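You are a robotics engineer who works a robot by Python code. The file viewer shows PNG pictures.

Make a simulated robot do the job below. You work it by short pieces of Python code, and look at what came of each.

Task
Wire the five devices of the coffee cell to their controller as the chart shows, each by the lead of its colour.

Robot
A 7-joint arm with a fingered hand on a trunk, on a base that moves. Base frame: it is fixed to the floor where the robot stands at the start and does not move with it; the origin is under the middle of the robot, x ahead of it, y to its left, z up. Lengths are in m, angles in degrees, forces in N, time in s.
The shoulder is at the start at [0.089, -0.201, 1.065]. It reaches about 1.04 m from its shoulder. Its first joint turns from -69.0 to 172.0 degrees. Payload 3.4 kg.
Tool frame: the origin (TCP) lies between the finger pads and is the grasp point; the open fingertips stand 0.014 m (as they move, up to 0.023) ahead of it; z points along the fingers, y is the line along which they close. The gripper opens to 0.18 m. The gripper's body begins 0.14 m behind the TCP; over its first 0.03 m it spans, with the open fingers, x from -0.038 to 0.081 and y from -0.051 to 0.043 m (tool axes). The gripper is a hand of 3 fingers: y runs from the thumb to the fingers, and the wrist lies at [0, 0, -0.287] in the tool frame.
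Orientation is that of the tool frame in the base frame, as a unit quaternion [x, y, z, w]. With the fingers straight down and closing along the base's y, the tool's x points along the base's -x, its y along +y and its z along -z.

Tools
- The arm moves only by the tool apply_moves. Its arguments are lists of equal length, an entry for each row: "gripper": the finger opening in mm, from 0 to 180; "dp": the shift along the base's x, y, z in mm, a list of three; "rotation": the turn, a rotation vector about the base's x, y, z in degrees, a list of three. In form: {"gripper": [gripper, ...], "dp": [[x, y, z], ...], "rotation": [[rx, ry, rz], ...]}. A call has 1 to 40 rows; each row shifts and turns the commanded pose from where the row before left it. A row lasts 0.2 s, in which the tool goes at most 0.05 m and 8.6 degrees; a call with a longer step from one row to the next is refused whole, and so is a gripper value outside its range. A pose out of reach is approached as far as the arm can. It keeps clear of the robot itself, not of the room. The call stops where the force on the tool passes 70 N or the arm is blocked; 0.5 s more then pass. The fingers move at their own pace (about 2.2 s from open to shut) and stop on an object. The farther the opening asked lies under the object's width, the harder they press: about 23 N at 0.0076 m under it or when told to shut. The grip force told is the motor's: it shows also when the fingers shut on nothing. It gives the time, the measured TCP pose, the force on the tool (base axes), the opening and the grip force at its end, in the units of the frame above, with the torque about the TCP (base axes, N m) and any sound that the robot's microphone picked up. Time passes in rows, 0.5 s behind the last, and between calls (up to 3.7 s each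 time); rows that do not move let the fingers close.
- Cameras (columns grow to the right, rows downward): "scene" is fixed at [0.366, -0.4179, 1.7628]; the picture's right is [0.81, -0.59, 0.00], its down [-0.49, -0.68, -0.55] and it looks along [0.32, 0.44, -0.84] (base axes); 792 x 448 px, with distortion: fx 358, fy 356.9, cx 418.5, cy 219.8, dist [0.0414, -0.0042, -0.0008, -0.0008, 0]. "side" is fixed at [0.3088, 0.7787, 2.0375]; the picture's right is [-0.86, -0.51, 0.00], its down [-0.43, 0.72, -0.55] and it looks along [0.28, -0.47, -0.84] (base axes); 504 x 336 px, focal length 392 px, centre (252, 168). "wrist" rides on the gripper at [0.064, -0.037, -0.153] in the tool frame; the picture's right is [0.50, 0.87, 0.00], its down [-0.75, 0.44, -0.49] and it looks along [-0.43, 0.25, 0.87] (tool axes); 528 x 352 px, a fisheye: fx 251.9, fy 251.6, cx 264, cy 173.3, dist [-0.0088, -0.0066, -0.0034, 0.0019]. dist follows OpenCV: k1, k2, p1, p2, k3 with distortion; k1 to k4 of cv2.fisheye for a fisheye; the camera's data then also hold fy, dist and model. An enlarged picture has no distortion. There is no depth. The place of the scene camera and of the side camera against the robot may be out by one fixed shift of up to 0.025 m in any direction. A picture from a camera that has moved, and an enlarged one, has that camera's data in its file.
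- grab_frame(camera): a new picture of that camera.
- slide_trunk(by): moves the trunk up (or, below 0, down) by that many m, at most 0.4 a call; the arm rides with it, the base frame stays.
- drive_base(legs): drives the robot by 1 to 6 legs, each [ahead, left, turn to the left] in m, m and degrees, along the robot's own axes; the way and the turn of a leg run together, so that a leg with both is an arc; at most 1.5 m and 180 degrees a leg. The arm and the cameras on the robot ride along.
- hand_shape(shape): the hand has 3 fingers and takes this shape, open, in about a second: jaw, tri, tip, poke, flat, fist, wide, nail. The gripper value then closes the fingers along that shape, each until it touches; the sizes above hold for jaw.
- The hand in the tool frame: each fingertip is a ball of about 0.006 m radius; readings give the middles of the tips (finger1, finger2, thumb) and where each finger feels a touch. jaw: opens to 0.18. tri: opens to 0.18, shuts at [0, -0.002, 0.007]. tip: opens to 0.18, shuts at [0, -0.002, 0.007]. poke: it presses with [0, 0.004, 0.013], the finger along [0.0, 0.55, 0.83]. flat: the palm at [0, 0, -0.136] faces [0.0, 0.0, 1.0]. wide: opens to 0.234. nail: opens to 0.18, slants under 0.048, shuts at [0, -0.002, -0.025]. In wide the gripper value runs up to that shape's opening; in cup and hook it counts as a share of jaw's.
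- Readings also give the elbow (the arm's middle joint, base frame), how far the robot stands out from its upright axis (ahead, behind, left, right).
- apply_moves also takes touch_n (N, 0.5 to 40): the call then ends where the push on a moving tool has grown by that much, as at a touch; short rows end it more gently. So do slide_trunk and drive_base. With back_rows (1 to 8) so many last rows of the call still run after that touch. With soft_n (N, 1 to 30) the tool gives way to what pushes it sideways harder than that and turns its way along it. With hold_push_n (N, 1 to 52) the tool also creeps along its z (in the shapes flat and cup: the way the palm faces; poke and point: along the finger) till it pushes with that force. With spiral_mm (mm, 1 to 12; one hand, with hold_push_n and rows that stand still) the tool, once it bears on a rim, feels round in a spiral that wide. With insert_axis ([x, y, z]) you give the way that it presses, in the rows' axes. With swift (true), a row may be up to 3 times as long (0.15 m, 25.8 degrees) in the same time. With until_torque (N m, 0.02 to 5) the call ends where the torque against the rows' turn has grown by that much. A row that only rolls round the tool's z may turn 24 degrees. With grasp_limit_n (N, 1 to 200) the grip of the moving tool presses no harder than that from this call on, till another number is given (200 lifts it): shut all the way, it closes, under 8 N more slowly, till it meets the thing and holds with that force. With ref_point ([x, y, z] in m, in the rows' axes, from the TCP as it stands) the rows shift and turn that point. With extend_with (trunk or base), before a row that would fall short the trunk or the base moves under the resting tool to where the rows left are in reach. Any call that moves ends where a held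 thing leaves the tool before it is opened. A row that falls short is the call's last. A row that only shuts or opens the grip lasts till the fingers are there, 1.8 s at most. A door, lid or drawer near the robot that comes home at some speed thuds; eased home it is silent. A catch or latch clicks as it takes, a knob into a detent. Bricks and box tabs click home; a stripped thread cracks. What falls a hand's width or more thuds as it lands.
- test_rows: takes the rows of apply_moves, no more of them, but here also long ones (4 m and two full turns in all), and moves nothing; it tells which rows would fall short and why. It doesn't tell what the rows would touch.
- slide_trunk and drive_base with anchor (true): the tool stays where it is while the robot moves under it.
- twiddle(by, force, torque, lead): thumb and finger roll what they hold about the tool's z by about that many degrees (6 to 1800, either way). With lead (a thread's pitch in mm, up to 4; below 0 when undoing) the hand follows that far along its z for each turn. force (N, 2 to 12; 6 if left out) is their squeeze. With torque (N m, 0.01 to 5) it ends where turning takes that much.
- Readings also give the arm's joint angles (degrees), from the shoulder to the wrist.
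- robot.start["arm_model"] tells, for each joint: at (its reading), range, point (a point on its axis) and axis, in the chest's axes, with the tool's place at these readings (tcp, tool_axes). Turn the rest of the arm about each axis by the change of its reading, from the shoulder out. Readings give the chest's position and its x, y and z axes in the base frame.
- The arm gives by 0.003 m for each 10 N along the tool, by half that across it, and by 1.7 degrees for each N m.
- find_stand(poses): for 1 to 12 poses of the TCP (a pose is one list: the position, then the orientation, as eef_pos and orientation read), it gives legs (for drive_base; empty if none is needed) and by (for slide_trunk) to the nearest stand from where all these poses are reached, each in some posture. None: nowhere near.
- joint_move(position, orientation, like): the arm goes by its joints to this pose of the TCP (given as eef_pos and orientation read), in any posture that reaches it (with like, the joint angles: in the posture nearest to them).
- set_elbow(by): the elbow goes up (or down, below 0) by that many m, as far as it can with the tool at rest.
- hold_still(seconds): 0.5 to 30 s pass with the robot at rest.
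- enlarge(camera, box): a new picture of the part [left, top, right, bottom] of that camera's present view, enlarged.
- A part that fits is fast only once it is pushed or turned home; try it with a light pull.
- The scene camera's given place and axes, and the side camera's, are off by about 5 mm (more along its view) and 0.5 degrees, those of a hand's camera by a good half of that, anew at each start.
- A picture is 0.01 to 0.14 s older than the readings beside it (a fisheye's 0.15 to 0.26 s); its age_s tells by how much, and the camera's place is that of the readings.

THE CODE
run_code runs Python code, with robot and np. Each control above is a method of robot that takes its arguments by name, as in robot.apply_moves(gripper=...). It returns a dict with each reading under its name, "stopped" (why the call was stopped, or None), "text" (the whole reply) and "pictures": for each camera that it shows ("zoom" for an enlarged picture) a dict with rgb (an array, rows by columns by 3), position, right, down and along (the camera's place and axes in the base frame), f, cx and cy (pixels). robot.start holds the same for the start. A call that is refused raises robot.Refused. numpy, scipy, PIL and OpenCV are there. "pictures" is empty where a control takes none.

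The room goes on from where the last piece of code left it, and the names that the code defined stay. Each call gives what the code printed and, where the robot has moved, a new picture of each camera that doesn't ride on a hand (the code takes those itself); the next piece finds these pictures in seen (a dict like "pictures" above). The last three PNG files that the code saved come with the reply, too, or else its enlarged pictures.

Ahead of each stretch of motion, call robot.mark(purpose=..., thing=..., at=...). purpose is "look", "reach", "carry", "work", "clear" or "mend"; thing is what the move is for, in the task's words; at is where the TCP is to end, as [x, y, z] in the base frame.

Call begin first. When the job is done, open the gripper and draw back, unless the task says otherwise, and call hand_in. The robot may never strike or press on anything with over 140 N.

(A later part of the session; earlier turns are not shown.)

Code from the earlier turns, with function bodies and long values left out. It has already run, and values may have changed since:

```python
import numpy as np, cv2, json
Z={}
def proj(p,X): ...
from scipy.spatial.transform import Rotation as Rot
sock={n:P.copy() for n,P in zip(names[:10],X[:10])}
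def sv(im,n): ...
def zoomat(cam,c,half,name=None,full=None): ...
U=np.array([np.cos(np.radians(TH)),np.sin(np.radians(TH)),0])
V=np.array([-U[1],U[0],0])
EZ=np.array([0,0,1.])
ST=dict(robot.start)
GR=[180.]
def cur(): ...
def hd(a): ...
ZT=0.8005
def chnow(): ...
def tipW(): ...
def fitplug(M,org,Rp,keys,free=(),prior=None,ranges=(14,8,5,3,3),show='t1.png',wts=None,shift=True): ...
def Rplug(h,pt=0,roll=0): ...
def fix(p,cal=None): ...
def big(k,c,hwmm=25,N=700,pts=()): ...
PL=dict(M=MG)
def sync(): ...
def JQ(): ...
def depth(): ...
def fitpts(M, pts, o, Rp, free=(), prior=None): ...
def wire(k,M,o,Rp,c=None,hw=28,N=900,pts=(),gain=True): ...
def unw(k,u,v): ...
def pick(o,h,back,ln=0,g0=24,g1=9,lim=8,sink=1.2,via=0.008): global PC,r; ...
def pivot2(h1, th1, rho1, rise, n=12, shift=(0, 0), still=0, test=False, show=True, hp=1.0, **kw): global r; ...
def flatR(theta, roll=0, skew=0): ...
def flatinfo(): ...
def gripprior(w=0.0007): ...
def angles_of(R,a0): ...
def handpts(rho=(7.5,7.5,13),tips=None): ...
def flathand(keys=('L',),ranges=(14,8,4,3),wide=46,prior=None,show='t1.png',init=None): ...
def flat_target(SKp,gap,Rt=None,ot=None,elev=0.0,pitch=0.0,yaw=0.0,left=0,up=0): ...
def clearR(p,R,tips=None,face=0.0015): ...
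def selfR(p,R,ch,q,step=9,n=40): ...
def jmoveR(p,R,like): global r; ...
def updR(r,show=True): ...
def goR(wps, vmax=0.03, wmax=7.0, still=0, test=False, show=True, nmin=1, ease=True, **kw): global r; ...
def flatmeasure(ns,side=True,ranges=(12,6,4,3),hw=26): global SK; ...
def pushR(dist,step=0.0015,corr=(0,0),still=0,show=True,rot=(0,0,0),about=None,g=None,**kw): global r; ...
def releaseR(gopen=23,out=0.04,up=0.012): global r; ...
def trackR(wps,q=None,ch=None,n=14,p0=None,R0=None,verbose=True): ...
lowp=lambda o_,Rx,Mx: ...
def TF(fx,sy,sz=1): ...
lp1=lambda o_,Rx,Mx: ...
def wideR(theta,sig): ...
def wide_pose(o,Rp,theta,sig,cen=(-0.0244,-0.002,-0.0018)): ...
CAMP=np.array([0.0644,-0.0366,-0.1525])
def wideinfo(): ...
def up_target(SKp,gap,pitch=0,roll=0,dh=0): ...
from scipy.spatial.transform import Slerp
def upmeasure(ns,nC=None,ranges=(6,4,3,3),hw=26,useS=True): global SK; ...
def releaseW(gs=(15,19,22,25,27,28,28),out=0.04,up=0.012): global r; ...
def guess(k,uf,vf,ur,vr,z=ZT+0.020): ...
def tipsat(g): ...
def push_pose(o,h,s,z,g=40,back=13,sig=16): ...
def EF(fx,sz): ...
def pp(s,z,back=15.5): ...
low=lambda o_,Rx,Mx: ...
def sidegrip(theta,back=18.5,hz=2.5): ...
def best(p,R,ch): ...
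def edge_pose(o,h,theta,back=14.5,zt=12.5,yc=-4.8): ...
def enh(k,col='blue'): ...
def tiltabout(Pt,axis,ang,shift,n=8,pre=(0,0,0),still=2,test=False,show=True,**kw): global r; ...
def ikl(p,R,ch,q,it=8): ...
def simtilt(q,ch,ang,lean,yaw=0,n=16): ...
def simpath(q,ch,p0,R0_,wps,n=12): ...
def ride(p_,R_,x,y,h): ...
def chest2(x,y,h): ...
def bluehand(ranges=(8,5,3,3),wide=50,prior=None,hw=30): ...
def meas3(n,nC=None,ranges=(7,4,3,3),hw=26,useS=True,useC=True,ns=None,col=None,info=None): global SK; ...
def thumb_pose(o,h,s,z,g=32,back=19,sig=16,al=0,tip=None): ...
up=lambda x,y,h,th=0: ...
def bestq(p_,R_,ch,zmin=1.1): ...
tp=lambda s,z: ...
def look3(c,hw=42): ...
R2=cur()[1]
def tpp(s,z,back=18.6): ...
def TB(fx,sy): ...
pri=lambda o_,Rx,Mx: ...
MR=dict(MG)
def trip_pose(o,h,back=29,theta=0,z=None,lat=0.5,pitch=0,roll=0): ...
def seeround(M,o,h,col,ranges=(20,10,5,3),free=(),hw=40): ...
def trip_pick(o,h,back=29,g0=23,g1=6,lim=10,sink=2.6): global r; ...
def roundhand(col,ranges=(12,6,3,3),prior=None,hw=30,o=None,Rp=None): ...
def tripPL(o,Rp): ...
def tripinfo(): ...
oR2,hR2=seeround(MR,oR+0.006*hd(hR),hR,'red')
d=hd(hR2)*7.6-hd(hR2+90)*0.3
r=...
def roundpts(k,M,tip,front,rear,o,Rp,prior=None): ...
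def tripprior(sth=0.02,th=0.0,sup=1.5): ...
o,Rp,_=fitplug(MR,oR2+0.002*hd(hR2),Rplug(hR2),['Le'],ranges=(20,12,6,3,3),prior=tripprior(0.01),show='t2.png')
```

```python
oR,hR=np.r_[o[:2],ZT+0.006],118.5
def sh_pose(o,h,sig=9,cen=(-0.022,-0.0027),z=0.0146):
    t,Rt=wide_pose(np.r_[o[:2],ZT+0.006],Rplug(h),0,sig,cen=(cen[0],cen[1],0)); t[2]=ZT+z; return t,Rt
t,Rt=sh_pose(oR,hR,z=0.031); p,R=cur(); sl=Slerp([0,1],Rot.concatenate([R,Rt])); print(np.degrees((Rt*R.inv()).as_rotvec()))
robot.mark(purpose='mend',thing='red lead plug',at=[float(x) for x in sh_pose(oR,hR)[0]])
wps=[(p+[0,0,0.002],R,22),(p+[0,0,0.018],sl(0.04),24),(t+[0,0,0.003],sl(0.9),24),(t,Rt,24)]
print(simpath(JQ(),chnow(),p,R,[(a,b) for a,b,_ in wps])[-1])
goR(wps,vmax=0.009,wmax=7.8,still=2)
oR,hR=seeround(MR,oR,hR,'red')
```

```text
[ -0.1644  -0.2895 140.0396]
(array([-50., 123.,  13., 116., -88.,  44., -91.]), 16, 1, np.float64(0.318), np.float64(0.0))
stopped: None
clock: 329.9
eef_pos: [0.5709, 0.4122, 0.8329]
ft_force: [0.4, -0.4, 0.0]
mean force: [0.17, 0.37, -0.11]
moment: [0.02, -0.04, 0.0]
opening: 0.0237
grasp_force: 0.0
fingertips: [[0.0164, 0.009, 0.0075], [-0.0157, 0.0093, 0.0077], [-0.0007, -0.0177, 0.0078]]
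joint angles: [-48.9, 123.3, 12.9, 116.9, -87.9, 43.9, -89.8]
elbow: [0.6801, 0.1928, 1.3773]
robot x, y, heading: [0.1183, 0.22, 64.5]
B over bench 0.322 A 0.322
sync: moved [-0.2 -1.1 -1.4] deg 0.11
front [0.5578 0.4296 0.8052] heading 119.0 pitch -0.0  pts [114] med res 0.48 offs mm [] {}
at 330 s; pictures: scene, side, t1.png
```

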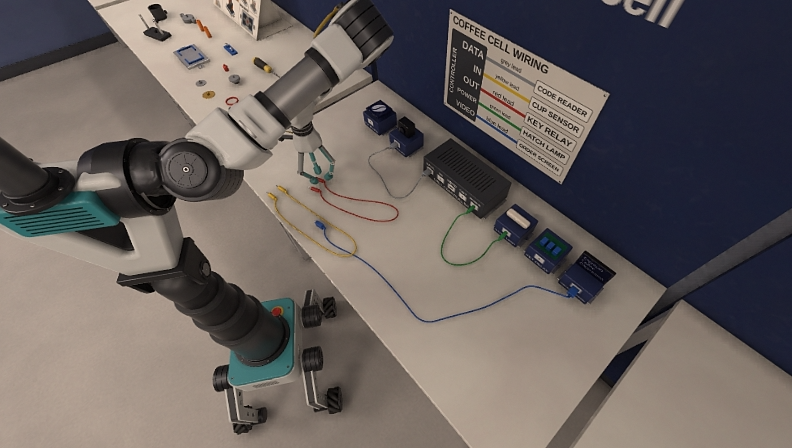

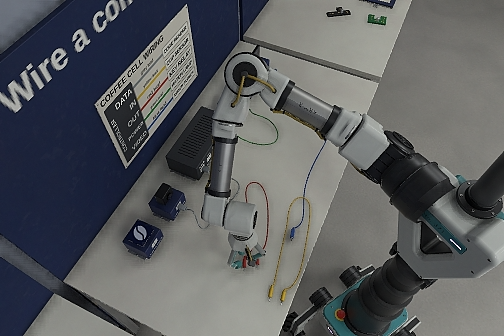

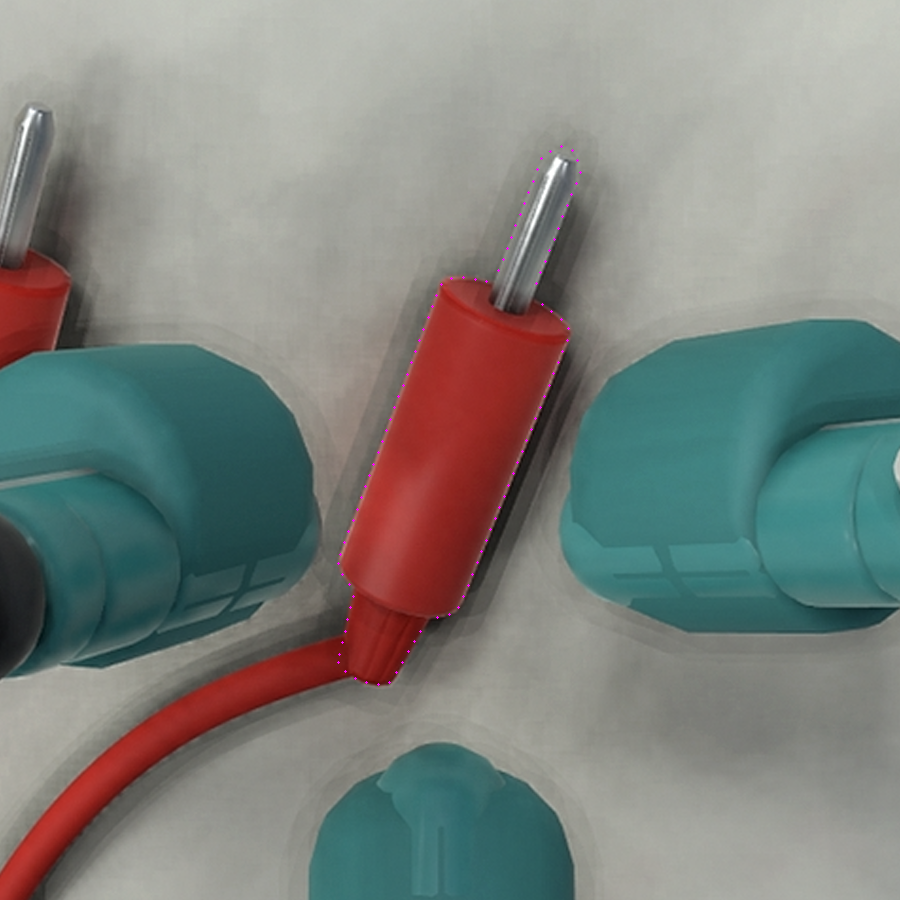

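```python
MR.update(lp=13.3,rp=1.55); PL['M']=MR
def sh_pick(o,h,g0=24,g1=6,lim=10,sink=3.6,**kw):
    global r
    t,Rt=sh_pose(o,h,**kw)
    goR([(t+[0,0,0.006],Rt,g0),(t-[0,0,0.005],Rt,g0)],vmax=0.005,touch_n=3,ease=False,show=False)
    r=robot.apply_moves(gripper=list(np.linspace(g0,g1,5)[1:])+[g1]*4,dp=[[0,0,0]]+[[0,0,-sink/4]]*4+[[0,0,0]]*3,rotation=[[0,0,0]]*8,grasp_limit_n=lim); GR[0]=g1; updR(r); depth()
def shprior(sth=0.03,th=0.0,sup=1.0,up=1.0):
    p,R=cur(); T_=p+R.apply(np.array(ST['fingertips'])); m=(T_[0]+T_[2])/2; zt=R.apply([0,0,1])
    def pri(o_,Rx,M_):
        d=Rx.apply([1,0,0]); n=np.cross(d,zt); n/=np.linalg.norm(n); u=np.cross(d,n); e=m-o_; return [e@n/0.0005,(d@zt-th)/sth,(e@u-up/1000)/(sup/1000)]
    return pri
def shhand(col,ranges=(16,8,4,3),o=None,Rp=None,hw=30,**kw):
    sync(); p,R=cur()
    if o is None: o=p+R.apply(PL['o']); Rp=R*PL['R']
    Z['L']=zoomat('wrist',o-Rp.apply([0.012,0,0]),52)
    o,Rp,_=fitplug(PL['M'],o,Rp,[enh('L',col)],ranges=ranges,prior=shprior(**kw),show=None); Rp=Rplug(*(Rp.as_euler('ZYX',degrees=True)[:2]*[1,-1])); tripPL(o,Rp); sv(big('L',o-Rp.apply([0.012,0,0]),hw,900),'t1.png'); return o,Rp
sh_pick(oR,hR)
o,Rp=shhand('red',o=oR,Rp=Rplug(hR))
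```

```text
stopped: stopped in row 5: the force on the tool changed by as much as was asked; the commanded pose now lies on the row's line, as far along as the tool got
clock: 331.7
eef_pos: [0.5711, 0.4132, 0.8152]
ft_force: [0.2, -0.2, 1.8]
moment: [-0.03, -0.01, 0.01]
opening: 0.0245
grasp_force: 0.1
fingertips: [[0.0164, 0.009, 0.0075], [-0.0155, 0.0095, 0.0075], [-0.0007, -0.0177, 0.0078]]
touch: [-, [-0.016, 0.0089, 0.0149], -]
joint angles: [-52.7, 124.9, 13.9, 115.6, -89.7, 41.7, -88.6]
elbow: [0.6808, 0.208, 1.3716]
robot x, y, heading: [0.1182, 0.22, 64.5]
B over bench 0.304 A 0.304
stopped: None
clock: 333.9
eef_pos: [0.5709, 0.4132, 0.8147]
ft_force: [1.5, -0.8, 8.3]
mean force: [1.56, -1.41, 8.25]
moment: [-0.02, 0.02, 0.03]
opening: 0.0168
grasp_force: 9.6
fingertips: [[0.0058, 0.0053, 0.0038], [-0.0068, 0.0051, 0.0044], [0.0007, -0.0131, 0.006]]
touch: [[0.0052, 0.0009, 0.0061], [-0.0049, 0.0023, 0.0061], [0.0006, -0.0091, 0.0078]]
joint angles: [-52.8, 124.9, 13.9, 115.6, -89.8, 41.6, -88.5]
elbow: [0.6808, 0.208, 1.3716]
robot x, y, heading: [0.1182, 0.22, 64.5]
B over bench 0.303 A 0.302
touch below tip centre [2.3, 1.7, 1.8] mean 1.9
sync: moved [ 0.3 -0.6 -0.8] deg 0.16
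front [0.5559 0.4307 0.8049] heading 121.6 pitch 0.1  pts [76] med res 0.48 offs mm [] {}
theta -0.2 azimuth 348.5 tips (ahead,left,up) [[-18.8, -10.0, 5.3], [-31.1, -7.3, 4.7], [-20.1, 9.1, 3.1]]
at 334 s; pictures: scene, side, t1.png
```

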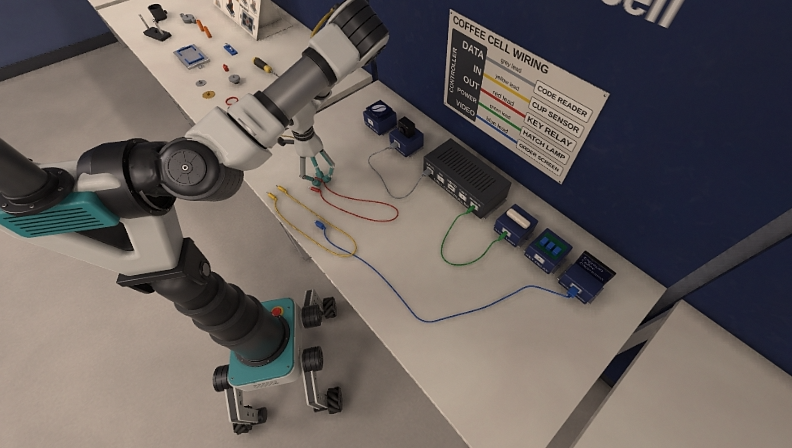

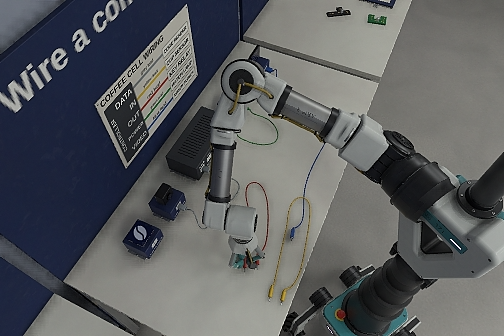

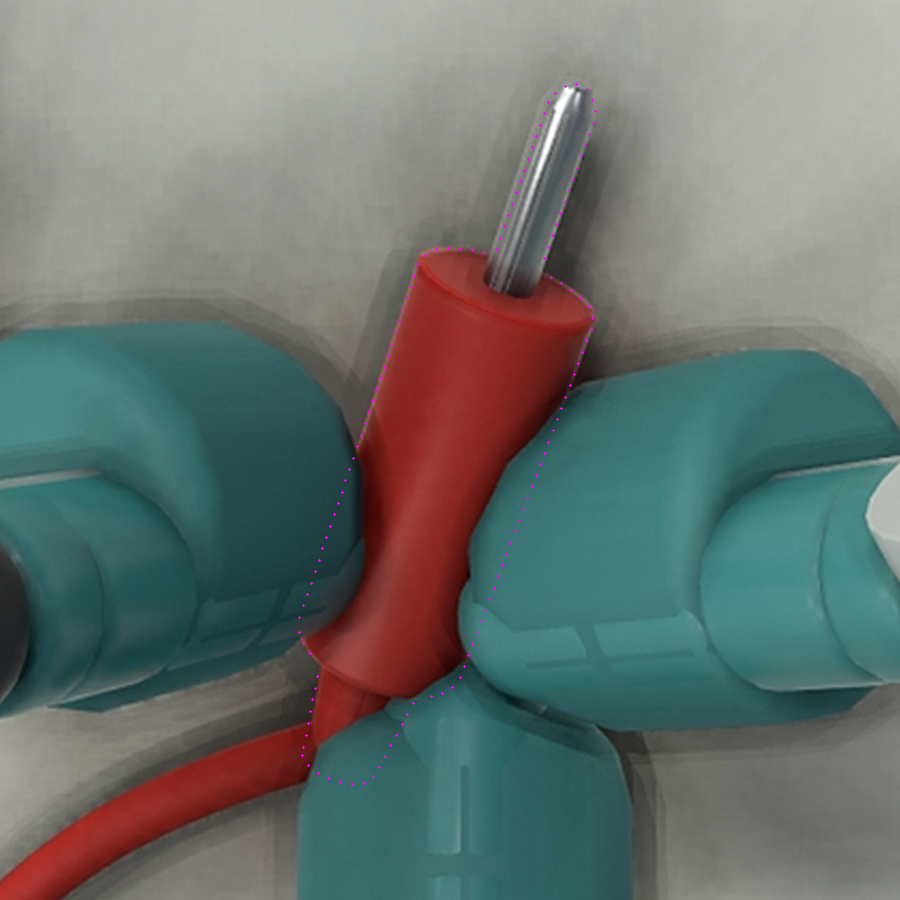

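```python
r=robot.apply_moves(gripper=[6]*5,dp=[[0,0,0]]*5,rotation=[[0,0,0]]*5,grasp_limit_n=3.5); updR(r); depth()
o,Rp=shhand('red')
```

```text
stopped: None
clock: 335.5
eef_pos: [0.5708, 0.4132, 0.8131]
ft_force: [-0.1, -0.6, 7.5]
mean force: [1.36, -0.62, 8.19]
moment: [-0.02, 0.02, 0.07]
opening: 0.0179
grasp_force: 3.5
fingertips: [[0.0087, 0.0056, 0.0063], [-0.0071, 0.0068, 0.0053], [0.0007, -0.0131, 0.006]]
touch: [[0.0086, 0.0016, 0.0078], [-0.0059, 0.0032, 0.0059], [0.0008, -0.0114, 0.0083]]
joint angles: [-52.9, 124.9, 14.0, 115.6, -89.8, 41.5, -88.5]
elbow: [0.6783, 0.2077, 1.3736]
robot x, y, heading: [0.1182, 0.22, 64.5]
B over bench 0.303 A 0.302
touch below tip centre [1.5, 0.6, 2.3] mean 1.67
sync: moved [-0.1 -0.6  0.2] deg 0.19
front [0.5557 0.4311 0.8065] heading 121.6 pitch 1.5  pts [84] med res 0.37 offs mm [] {}
theta -1.5 azimuth 348.5 tips (ahead,left,up) [[-16.2, -10.2, 1.0], [-31.9, -8.2, 2.4], [-20.3, 9.7, 1.4]]
at 335 s; pictures: scene, side, t1.png
```

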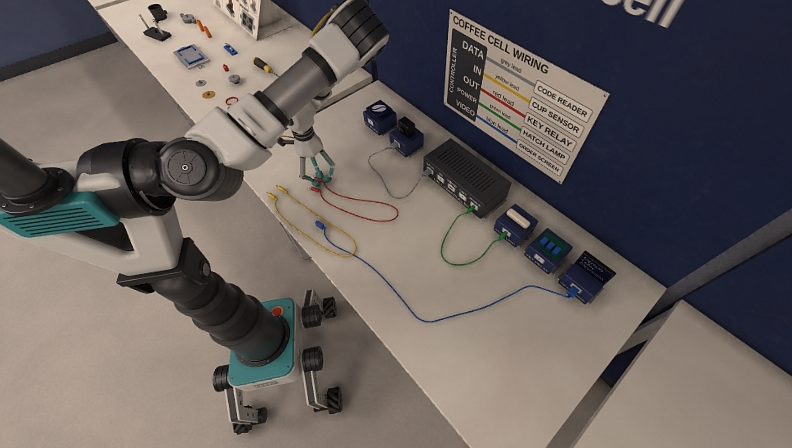

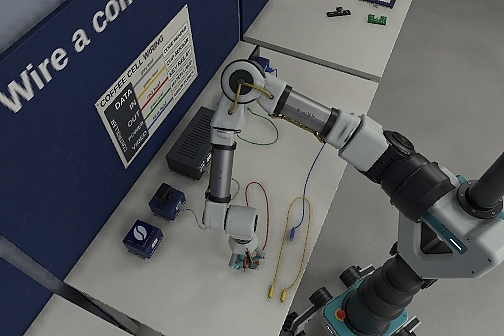

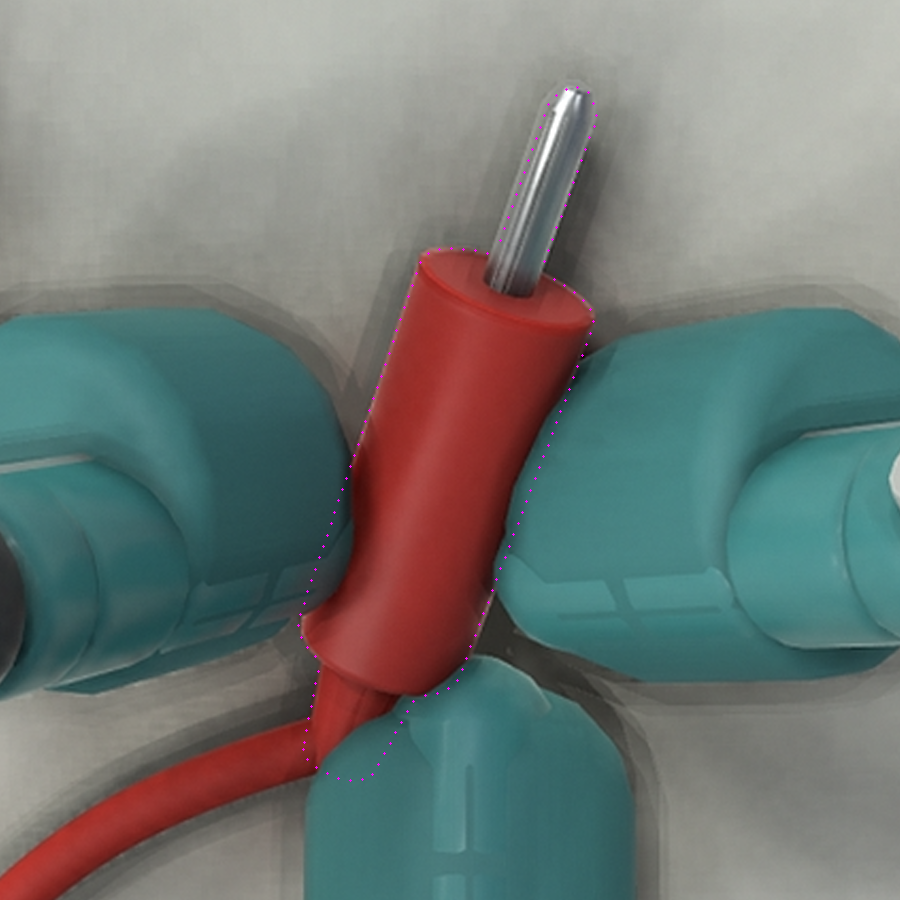

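```python
robot.mark(purpose='carry',thing='red lead plug to KEY RELAY socket',at=[float(x) for x in sock['RELAY']-0.04*U])
r=robot.apply_moves(gripper=[6]*4,dp=[[0,0,2],[0,0,2.5],[0,0,3],[0,0,4]],rotation=[[0,0,0]]*4,grasp_limit_n=5); updR(r,False)
r=robot.apply_moves(gripper=[6]*5,dp=[[0,0,4],[0,0,4],[0,0,0],[0,0,0],[0,0,0]],rotation=[[0,0,0]]*5,grasp_limit_n=9); updR(r); depth()
o,Rp=shhand('red',sup=2.0,sth=0.06)
p,R=cur(); c=o-0.01*hd(hR); Z['LS']=zoomat('side',c,14); Z['LC']=zoomat('scene',c,14)
o3,Rp3,_=fitplug(MR,o,Rp,['Le',enh('LS','red'),enh('LC','red')],ranges=(12,6,3,3),prior=shprior(sup=2,sth=0.2),show='t2.png'); tripPL(o3,Rp3)
```

```text
B over bench 0.311 A 0.310
stopped: None
clock: 337.7
eef_pos: [0.5721, 0.4122, 0.83]
ft_force: [0.5, 1.1, -0.2]
mean force: [-0.24, -0.28, -0.19]
moment: [0.0, 0.01, 0.01]
opening: 0.0129
grasp_force: 9.5
fingertips: [[0.0068, 0.0046, 0.0042], [-0.0047, 0.0053, 0.0053], [0.0009, -0.0124, 0.0068]]
touch: [[0.0036, 0.0015, 0.0068], [-0.0027, 0.0029, 0.0059], [0.0007, -0.0084, 0.0083]]
joint angles: [-49.5, 124.0, 13.1, 116.9, -88.6, 43.5, -89.6]
elbow: [0.6809, 0.1961, 1.382]
robot x, y, heading: [0.1183, 0.22, 64.5]
B over bench 0.320 A 0.319
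touch below tip centre [2.6, 0.6, 1.5] mean 1.55
sync: moved [ 0.7  0.2 -1.6] deg 0.30
front [0.557  0.4306 0.8164] heading 123.8 pitch -1.1  pts [76] med res 0.23 offs mm [] {}
theta 1.1 azimuth 346.3 tips (ahead,left,up) [[-18.5, -9.2, 7.4], [-29.9, -7.1, 6.1], [-20.2, 8.7, 4.8]]
front [0.5571 0.4305 0.8157] heading 123.7 pitch -0.9  pts [75, 19, 24] med res 0.33 offs mm [[0.7, -0.2], [-0.1, 0.1]] {}
theta 0.9 azimuth 346.4 tips (ahead,left,up) [[-18.3, -9.1, 8.2], [-29.6, -7.1, 6.9], [-20.0, 8.8, 5.5]]
at 338 s; pictures: scene, side, t1.png, t2.png
```

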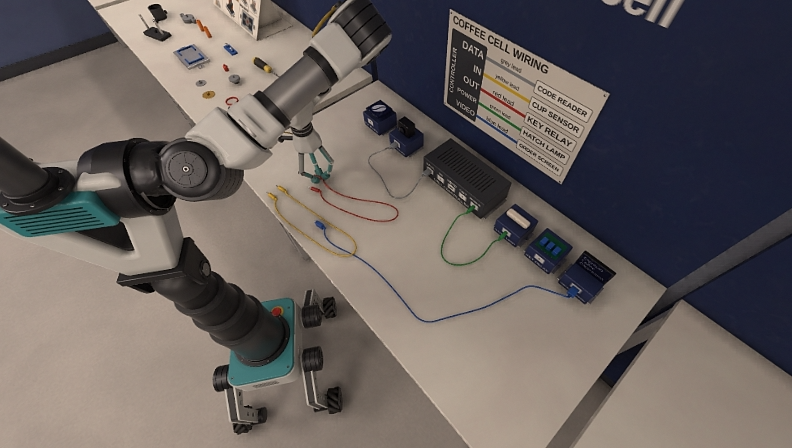

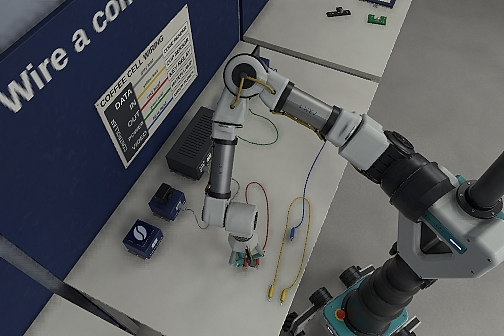

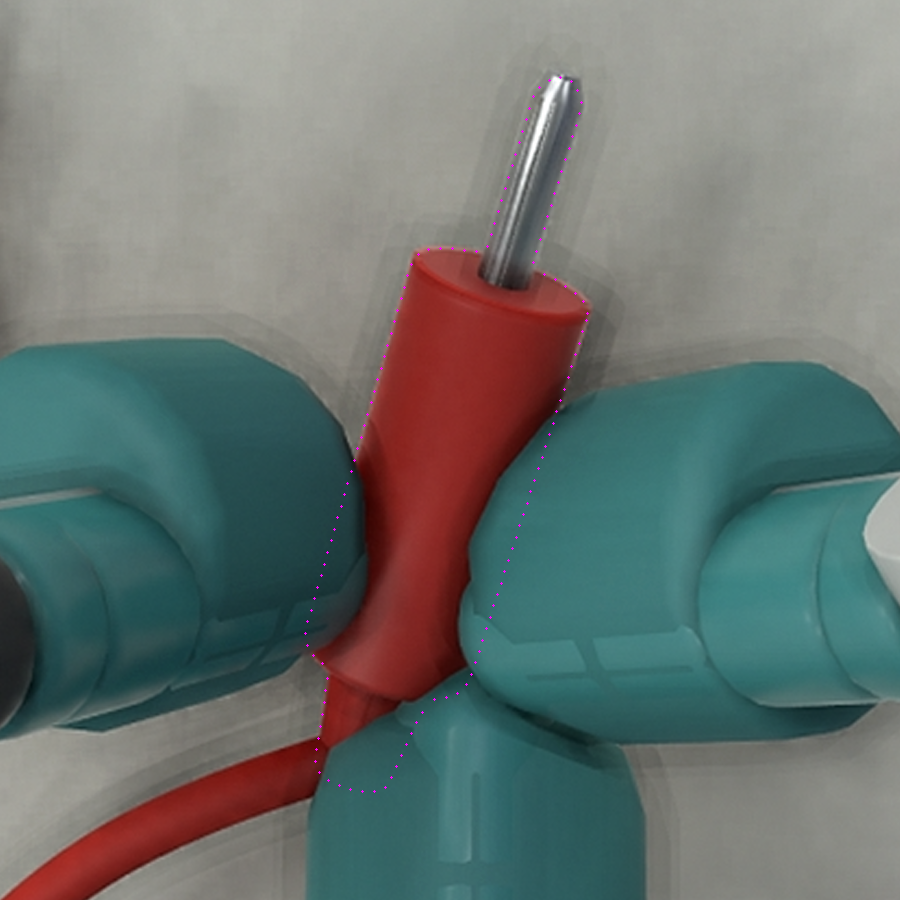

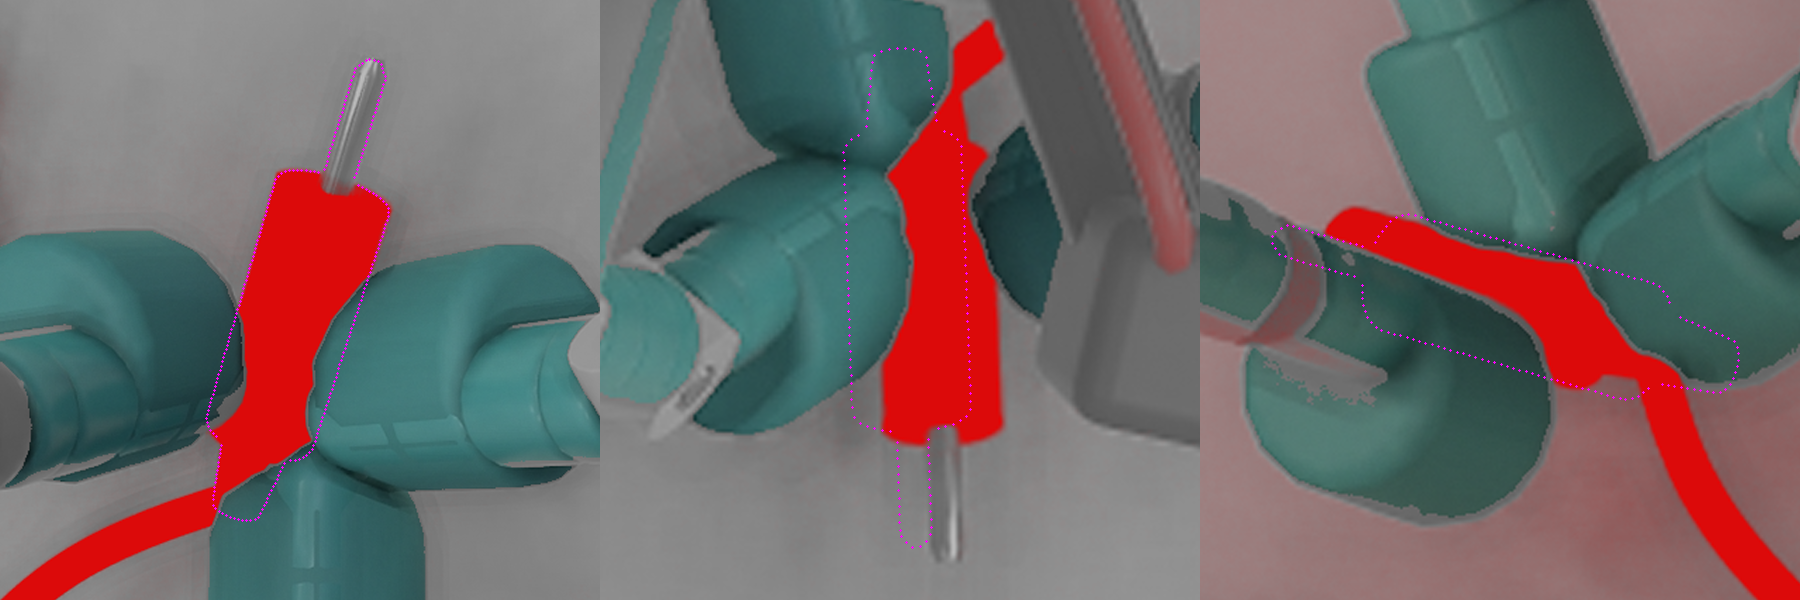

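```python
o,Rp=shhand('red',sup=0.25,up=2.3,sth=0.03)
c=sock['RELAY']-0.06*U-0.02*V; Z['LS']=zoomat('side',c,42); Z['LC']=zoomat('scene',c,52)
grid=[sock['RELAY']-d*U+l*V for d in (0.04,0.08,0.12) for l in (0,)]
sv(np.hstack([wire(k,None,c,R2,c=c,hw=150,N=850,pts=grid) for k in ('LS','LC')]),'t2.png')
def cablepts(k,col='blue'):
    im=Z[k]['rgb'].astype(float); m=(im[...,2]>im[...,0]+55)&(im[...,2]>90); return np.argwhere(m)[:,::-1]
fs,fc=fix(Z['LS']),fix(Z['LC']); mS=np.zeros(Z['LS']['rgb'].shape[:2],bool); pS=cablepts('LS'); mS[pS[:,1],pS[:,0]]=1; mC=np.zeros(Z['LC']['rgb'].shape[:2],bool); pC=cablepts('LC'); mC[pC[:,1],pC[:,0]]=1
g=np.array([[d,l,z] for d in np.arange(0.02,0.22,0.002) for l in np.arange(-0.14,0.08,0.002) for z in np.arange(-0.04,0.05,0.002)]); Pw=sock['RELAY']-np.outer(g[:,0],U)+np.outer(g[:,1],V)+np.outer(g[:,2],EZ)
def inm(f,m):
    u=np.round(proj(f,Pw)).astype(int); ok=(u[:,0]>=0)&(u[:,1]>=0)&(u[:,0]<m.shape[1])&(u[:,1]<m.shape[0]); r_=np.zeros(len(u),bool); r_[ok]=m[u[ok,1],u[ok,0]]; return r_
hit=g[inm(fs,mS)&inm(fc,mC)]*1000
for d in range(30,210,15):
    s=hit[np.abs(hit[:,0]-d)<3]
    if len(s): print('out',d,'left',np.median(s[:,1]).round(0),'up',np.median(s[:,2]).round(0),len(s))
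```

```text
sync: moved [0. 0. 0.] deg 0.00
front [0.5569 0.4307 0.8168] heading 123.9 pitch -0.4  pts [75] med res 0.24 offs mm [] {}
theta 0.4 azimuth 346.2 tips (ahead,left,up) [[-18.5, -9.1, 7.2], [-29.9, -7.1, 6.0], [-20.2, 8.8, 4.6]]
out 30 left -118.0 up 16.0 66
out 60 left -104.0 up 22.0 6
at 338 s; pictures: t1.png, t2.png
```

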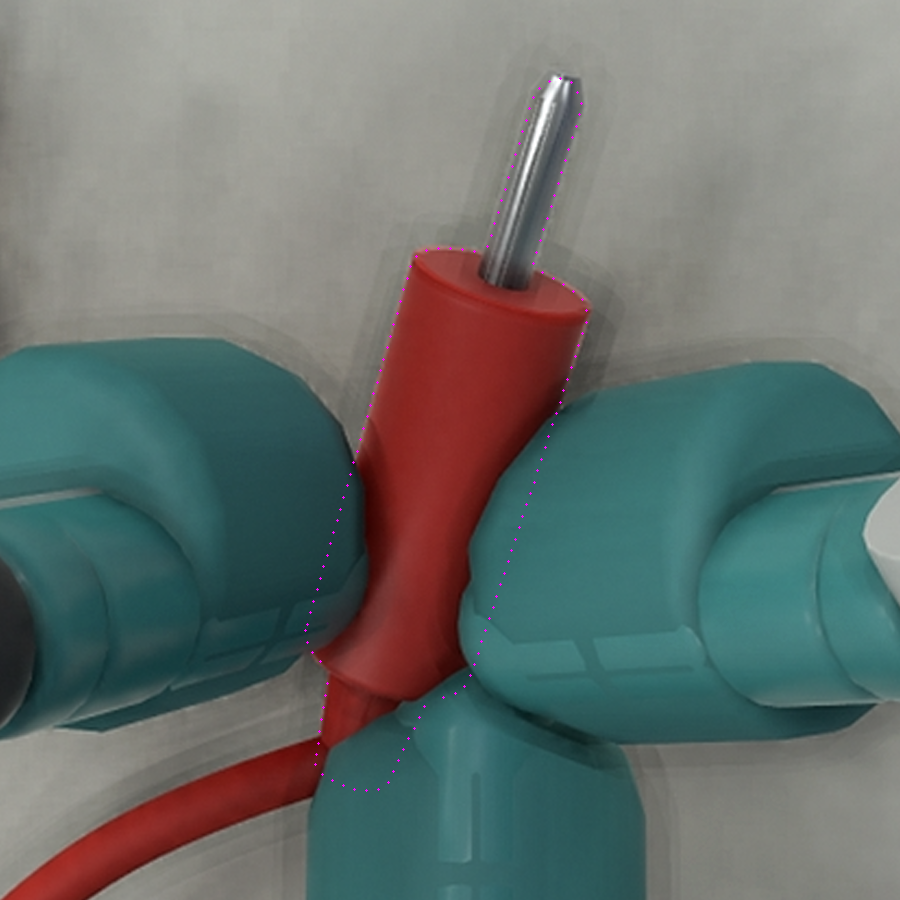

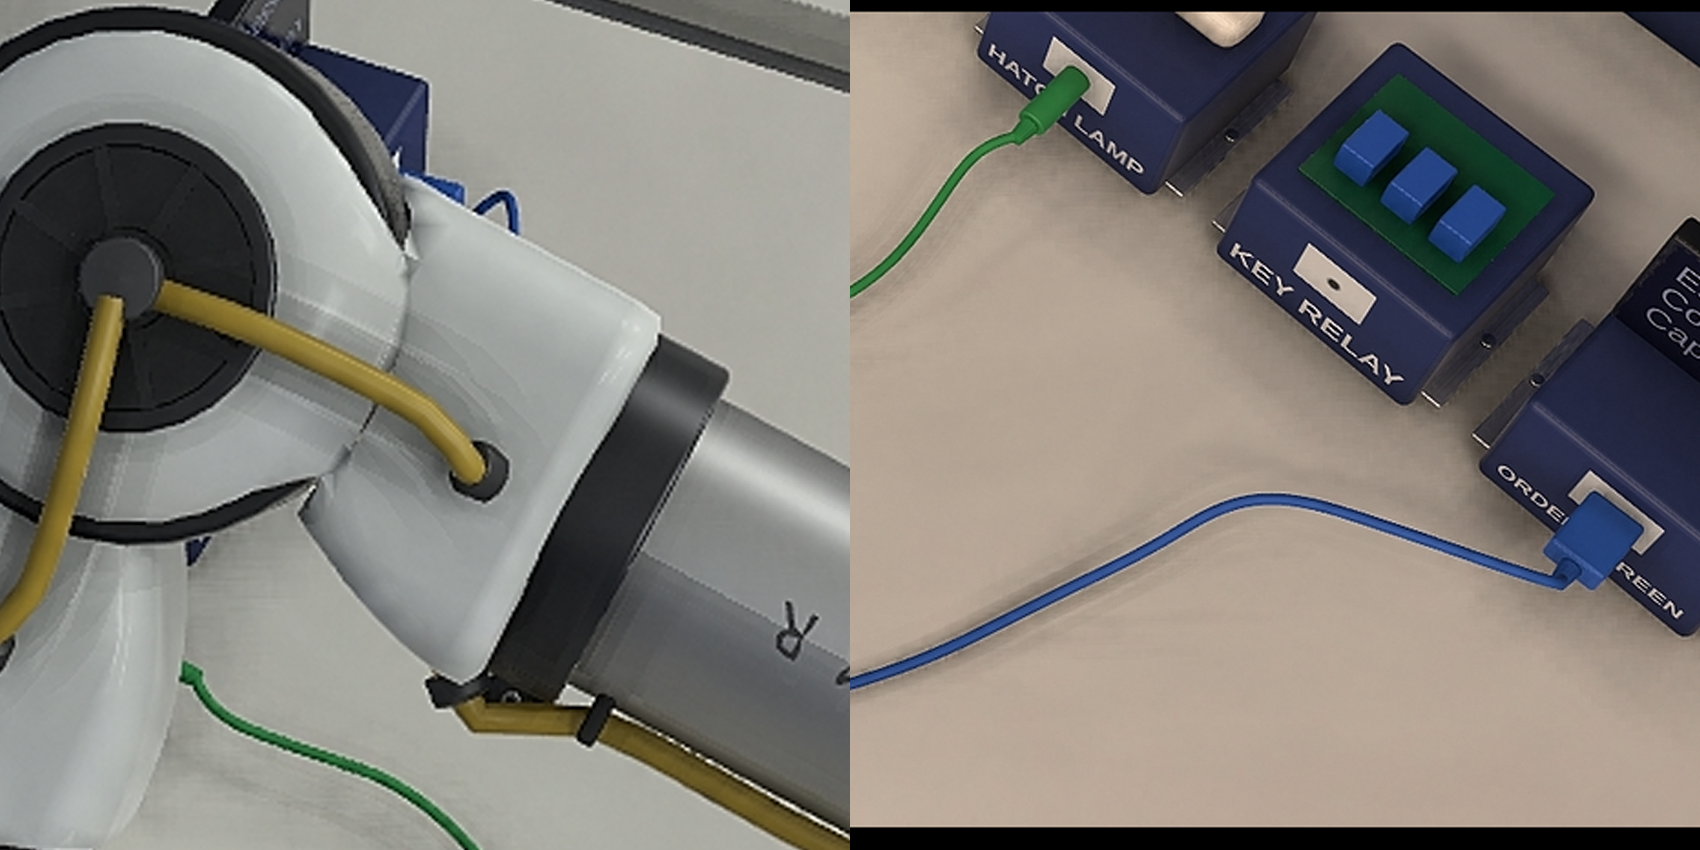

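```python
p,R=cur(); hR=123.5; robot.mark(purpose='mend',thing='red lead plug',at=[float(x) for x in p-[0,0,0.016]])
Pc=np.array([0,-0.0035,0.007]); Rl=Rot.from_rotvec(hd(hR)*np.radians(7))*R; print('tool z',Rl.apply([0,0,1])@hd(hR+90))
pl0=p+R.apply(Pc)-Rl.apply(Pc)
goR([(pl0-[0,0,0.009],Rl,None),(pl0-[0,0,0.015],Rl,None)],vmax=0.004,touch_n=2,ease=False,show=False)
r=robot.apply_moves(gripper=[6]*6,dp=[[0,0,0],[0,0,-1.2],[0,0,-1.2],[0,0,-1.2],[0,0,0],[0,0,0]],rotation=[[0,0,0]]*6,grasp_limit_n=2); updR(r); depth()
p,R=cur(); print('tip heights',[round(float((p+R.apply(t_))[2]-ZT)*1000,1) for t_ in np.array(ST['fingertips'])])
```

```text
tool z 0.11720548597620717
stopped: stopped in row 5: the force on the tool changed by as much as was asked; the commanded pose now lies on the row's line, as far along as the tool got
clock: 339.7
eef_pos: [0.5727, 0.4134, 0.8156]
ft_force: [0.4, 0.1, 2.2]
moment: [-0.01, 0.06, 0.01]
opening: 0.0124
grasp_force: 8.7
fingertips: [[0.0066, 0.0044, 0.0057], [-0.0046, 0.0052, 0.0055], [0.0009, -0.0124, 0.0068]]
touch: [[0.0055, 0.0006, 0.007], [-0.0023, 0.0025, 0.007], [0.0007, -0.0081, 0.0083]]
joint angles: [-54.9, 122.3, 15.9, 110.1, -77.6, 45.4, -102.6]
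elbow: [0.6856, 0.1947, 1.3585]
robot x, y, heading: [0.1183, 0.22, 64.5]
B over bench 0.296 A 0.303
stopped: None
clock: 341.2
eef_pos: [0.5728, 0.4142, 0.814]
ft_force: [-0.6, -1.5, 8.5]
mean force: [0.15, -1.11, 7.57]
moment: [-0.04, 0.03, 0.04]
opening: 0.0133
grasp_force: 1.8
fingertips: [[0.0077, 0.005, 0.0062], [-0.0075, 0.006, 0.0059], [0.0004, -0.0135, 0.0068]]
touch: [[0.0062, 0.0061, 0.0113], [-0.006, 0.0011, 0.0071], [0.0009, -0.01, 0.0075]]
joint angles: [-55.2, 122.4, 16.0, 109.8, -77.5, 45.1, -102.8]
elbow: [0.6867, 0.1985, 1.3551]
robot x, y, heading: [0.1182, 0.22, 64.5]
B over bench 0.295 A 0.302
touch below tip centre [5.1, 1.2, 0.7] mean 1.92
tip heights [6.6, 7.1, 8.3]
at 341 s; pictures: scene, side
```

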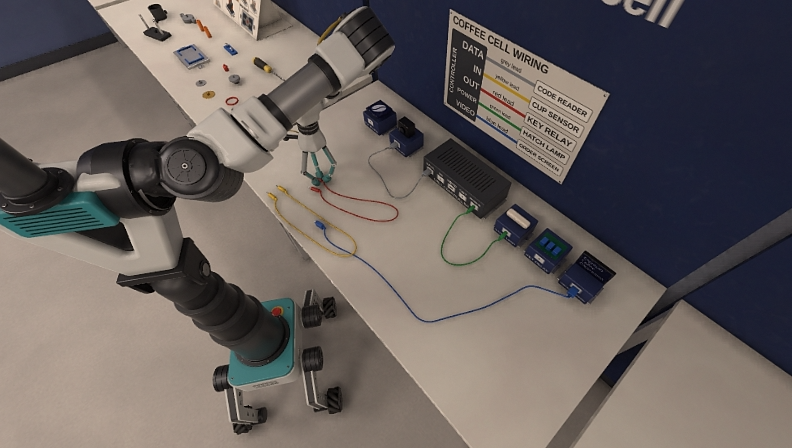

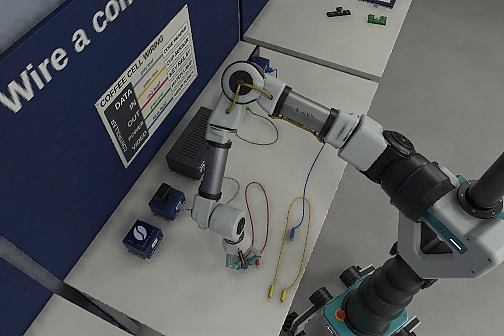

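```python
r=robot.apply_moves(gripper=[6]*4,dp=[[0,0,0]]*4,rotation=[[0,0,0]]*4,grasp_limit_n=9); updR(r); depth()
p,R=cur(); print('tip heights',[round(float((p+R.apply(t_))[2]-ZT)*1000,1) for t_ in np.array(ST['fingertips'])])
sync(); p,R=cur(); Z['L0']=robot.enlarge(camera='wrist',box=[214,75,324,185])['pictures']['zoom']
o,Rp,_=fitplug(MR,np.r_[o[:2],ZT+0.006],Rplug(hR),[enh('L0','red')],ranges=(20,10,5,3),prior=lambda o_,Rx,M_:[(o_[2]-ZT-0.006)/0.0001]*3+[Rx.apply([1,0,0])[2]/0.005]*2,show='t2.png'); tripPL(o,Rp)
robot.mark(purpose='carry',thing='red lead plug to KEY RELAY socket',at=[float(x) for x in sock['RELAY']-0.04*U])
r=robot.apply_moves(gripper=[6]*7,dp=[[0,0,1.5],[0,0,1.5],[0,0,2],[0,0,4],[0,0,7],[0,0,0],[0,0,0]],rotation=[[0,0,0]]*7); updR(r); depth()
Z['L1']=robot.enlarge(camera='wrist',box=[214,75,324,185])['pictures']['zoom']
a,b=Z['L0']['rgb'],Z['L1']['rgb']; sv(np.hstack([a,b,(a//2+b//2)]),'t1.png')
```

```text
stopped: None
clock: 342.1
eef_pos: [0.5728, 0.4139, 0.8136]
ft_force: [-0.1, -2.5, 6.9]
mean force: [0.07, -1.39, 7.22]
moment: [-0.02, 0.03, 0.01]
opening: 0.0137
grasp_force: 9.1
fingertips: [[0.0065, 0.0045, 0.0064], [-0.0049, 0.0047, 0.0055], [0.0002, -0.0131, 0.0077]]
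touch: [[0.0047, 0.0013, 0.0067], [-0.0045, 0.0018, 0.0055], [0.001, -0.0104, 0.0084]]
joint angles: [-55.3, 122.4, 16.0, 109.8, -77.4, 45.1, -102.9]
elbow: [0.6843, 0.1997, 1.3543]
robot x, y, heading: [0.1182, 0.22, 64.5]
B over bench 0.295 A 0.301
touch below tip centre [0.3, 0.0, 0.7] mean 0.42
tip heights [6.1, 7.2, 6.9]
sync: moved [-0.8 -1.1  0.2] deg 0.24
front [0.5544 0.4309 0.8065] heading 123.2 pitch 0.0  pts [69] med res 0.28 offs mm [] {}
theta 0.3 azimuth 347.0 tips (ahead,left,up) [[-19.4, -9.8, 1.4], [-30.6, -7.4, 2.3], [-21.6, 8.8, 0.1]]
stopped: None
clock: 343.6
eef_pos: [0.5731, 0.4138, 0.8282]
ft_force: [0.3, -0.5, 0.0]
mean force: [0.07, -0.53, 0.1]
moment: [0.0, 0.01, 0.03]
opening: 0.0136
grasp_force: 9.0
fingertips: [[0.0068, 0.0038, 0.0055], [-0.0049, 0.0047, 0.0055], [0.0002, -0.0131, 0.0077]]
touch: [[0.005, 0.0009, 0.0071], [-0.0035, 0.0023, 0.0068], [0.0007, -0.0104, 0.008]]
joint angles: [-52.4, 121.4, 15.2, 111.1, -77.3, 47.0, -102.8]
elbow: [0.6843, 0.1869, 1.3622]
robot x, y, heading: [0.1183, 0.2201, 64.5]
B over bench 0.307 A 0.313
touch below tip centre [1.6, 1.3, 0.3] mean 0.88
at 344 s; pictures: scene, side, t2.png, t1.png
```

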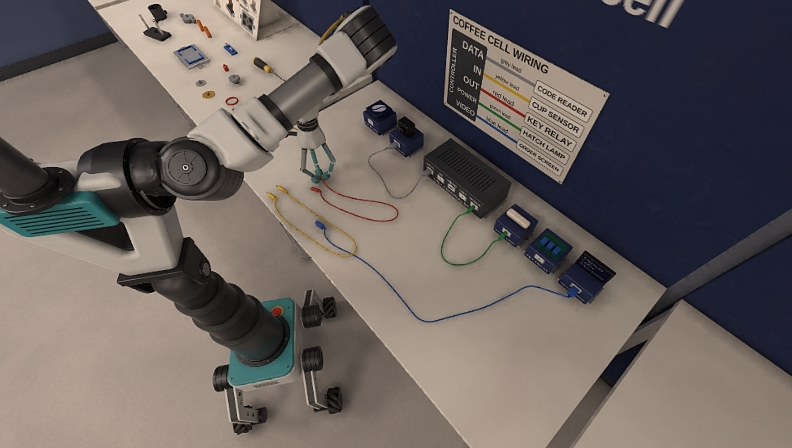

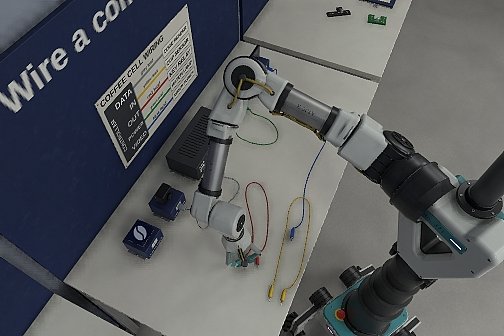

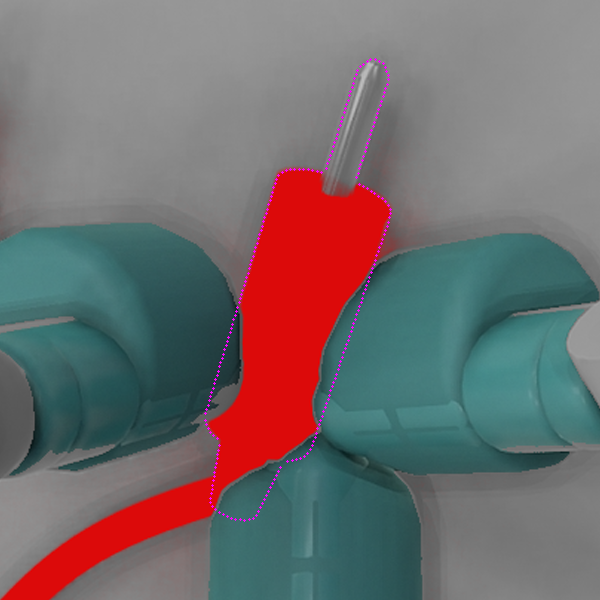

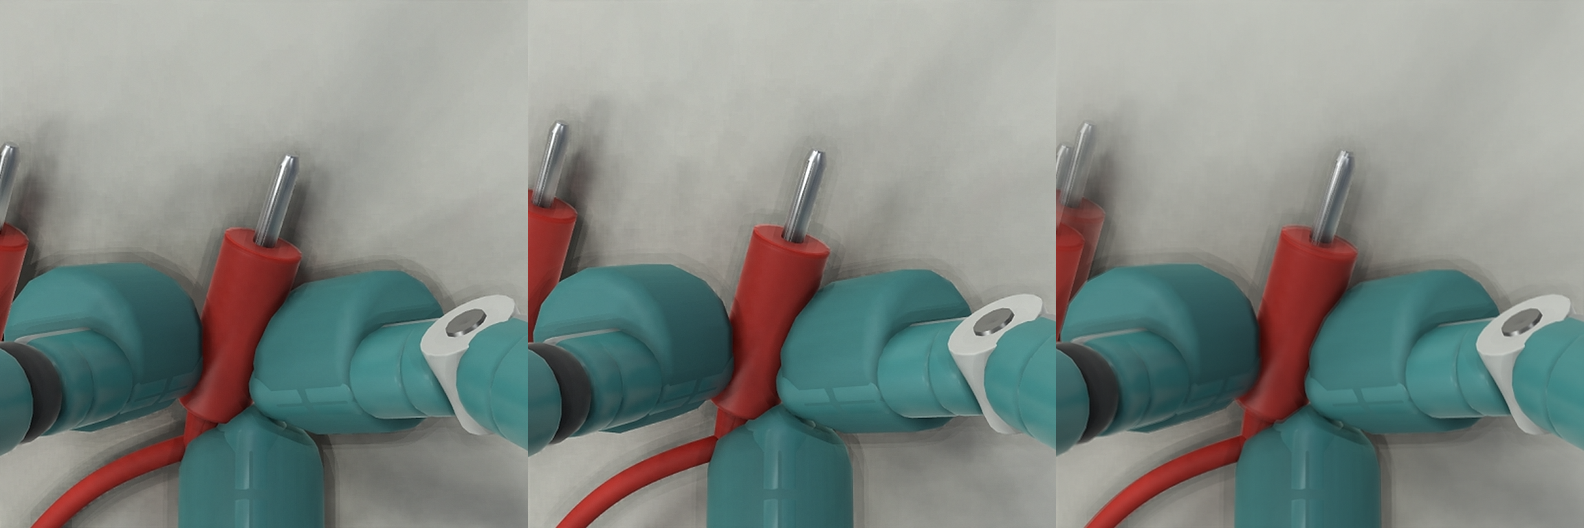

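```python
def canon():
    d=PL['d']; n=np.cross(d,[0,0,1.]); n/=np.linalg.norm(n); PL['R']=Rot.from_matrix(np.c_[d,n,np.cross(d,n)])
PL['o']=PL['o']+[0,0,0.0007]; PL['tip']=PL['tip']+[0,0,0.0009]; canon(); tripinfo()
SK=sock['RELAY']+0.002*U
for ro in (-20,-25,-30): print(ro,clearR(*up_target(SK,-0.0133,0,ro)))
t,Rt=up_target(SK,0.012,13,-26); print(t,clearR(t,Rt),'cam before face',((SK-(t+Rt.apply(CAMP)))@U*1000).round(1))
p,R=cur(); sl=Slerp([0,1],Rot.concatenate([R,Rt]))
wps=[(p+[0.03,-0.03,0.035],sl(0.08),None),(np.array([0.72,0.10,0.885]),sl(0.5),None),(t-0.05*U+0.05*V+[0,0,0.035],sl(0.93),None),(t-0.012*U+[0,0,0.005],Rt,None),(t,Rt,None)]
for a in simpath(JQ(),chnow(),p,R,[(a,b) for a,b,_ in wps]+[up_target(SK,-0.0133,0,-26)]): print(a)
goR(wps,vmax=0.035,test=True)
```

```text
theta 0.3 azimuth 347.0 tips (ahead,left,up) [[-19.0, -9.2, 3.0], [-30.6, -7.4, 3.0], [-21.6, 8.8, 0.8]]
-20 {'LAMP': (16.9, 2), 'RELAY': (0.9, 0), 'table': 38.2, 'palm': 192.2, 'wrist': 193.4}
-25 {'LAMP': (12.0, 2), 'RELAY': (1.4, 0), 'table': 36.3, 'palm': 190.3, 'wrist': 186.8}
-30 {'LAMP': (7.7, 2), 'RELAY': (1.9, 0), 'table': 34.4, 'palm': 187.2, 'wrist': 178.7}
[ 0.8737 -0.2493  0.8412] {'table': 28.5, 'palm': 166.6, 'wrist': 171.6} cam before face 11.7
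(array([-38., 115.,   7., 114., -81.,  53., -96.]), 14, 1, np.float64(0.309), np.float64(0.0))
(array([  8., 130., -67., 121., -90.,  29., -67.]), 17, 11, np.float64(0.349), np.float64(0.0))
(array([  22.,  126., -106.,   92.,  -73.,   16.,  -57.]), 15, 4, np.float64(0.361), np.float64(0.0))
(array([  31.,  118., -114.,   78.,  -65.,   19.,  -60.]), 22, 1, np.float64(0.328), np.float64(0.0))
(array([  33.,  117., -114.,   75.,  -64.,   21.,  -61.]), 29, 0, np.float64(0.323), np.float64(0.0))
(array([  38.,  111., -112.,   58.,  -55.,   43.,  -80.]), 30, 2, np.float64(0.325), np.float64(0.0))
25 every row is in reach
at 344 s; pictures: scene, side
```

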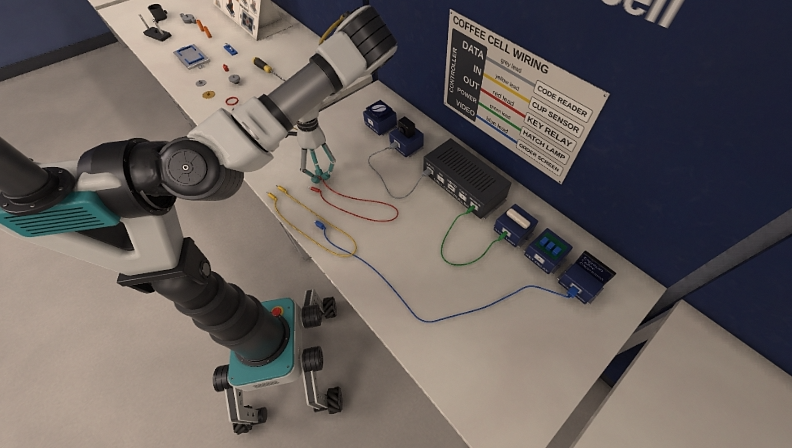

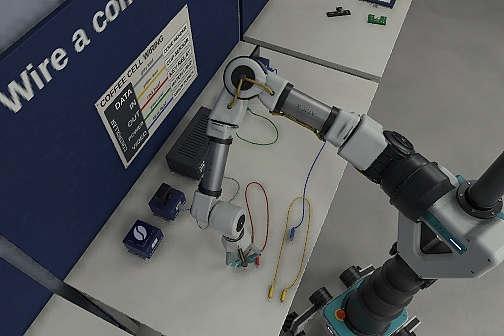

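```python
goR(wps,vmax=0.032,wmax=6.5,still=3)
sync(); w=robot.grab_frame(camera='wrist')['pictures']['wrist']; sv(cv2.resize(w['rgb'],None,fx=2,fy=2,interpolation=cv2.INTER_CUBIC),'t2.png')
p,R=cur(); c=tipW()-0.005*U; Z['L']=zoomat('wrist',c,52); Z['LS2']=zoomat('side',c,15); Z['LC']=zoomat('scene',c,18)
sv(np.hstack([big(k,c,36,620,[SK]) for k in ('L','LS2','LC')]),'t1.png')
```

```text
stopped: None
clock: 350.6
eef_pos: [0.875, -0.2515, 0.8411]
ft_force: [0.7, 0.0, -0.2]
mean force: [-0.04, 0.12, -0.1]
moment: [-0.02, -0.01, 0.02]
opening: 0.013
grasp_force: 8.9
fingertips: [[0.0068, 0.0038, 0.0055], [-0.0052, 0.0038, 0.0048], [0.0002, -0.0131, 0.0077]]
touch: [[0.0058, -0.0003, 0.0074], [-0.0043, 0.0007, 0.0076], [0.0012, -0.0101, 0.0084]]
joint angles: [30.9, 117.6, -113.7, 76.6, -63.2, 19.6, -61.3]
elbow: [0.5956, -0.0684, 1.3918]
robot x, y, heading: [0.1182, 0.22, 64.5]
B over bench 0.328 A 0.296
sync: moved [-1.2  1.9 -0. ] deg 0.24
at 351 s; pictures: scene, side, t2.png, t1.png
```

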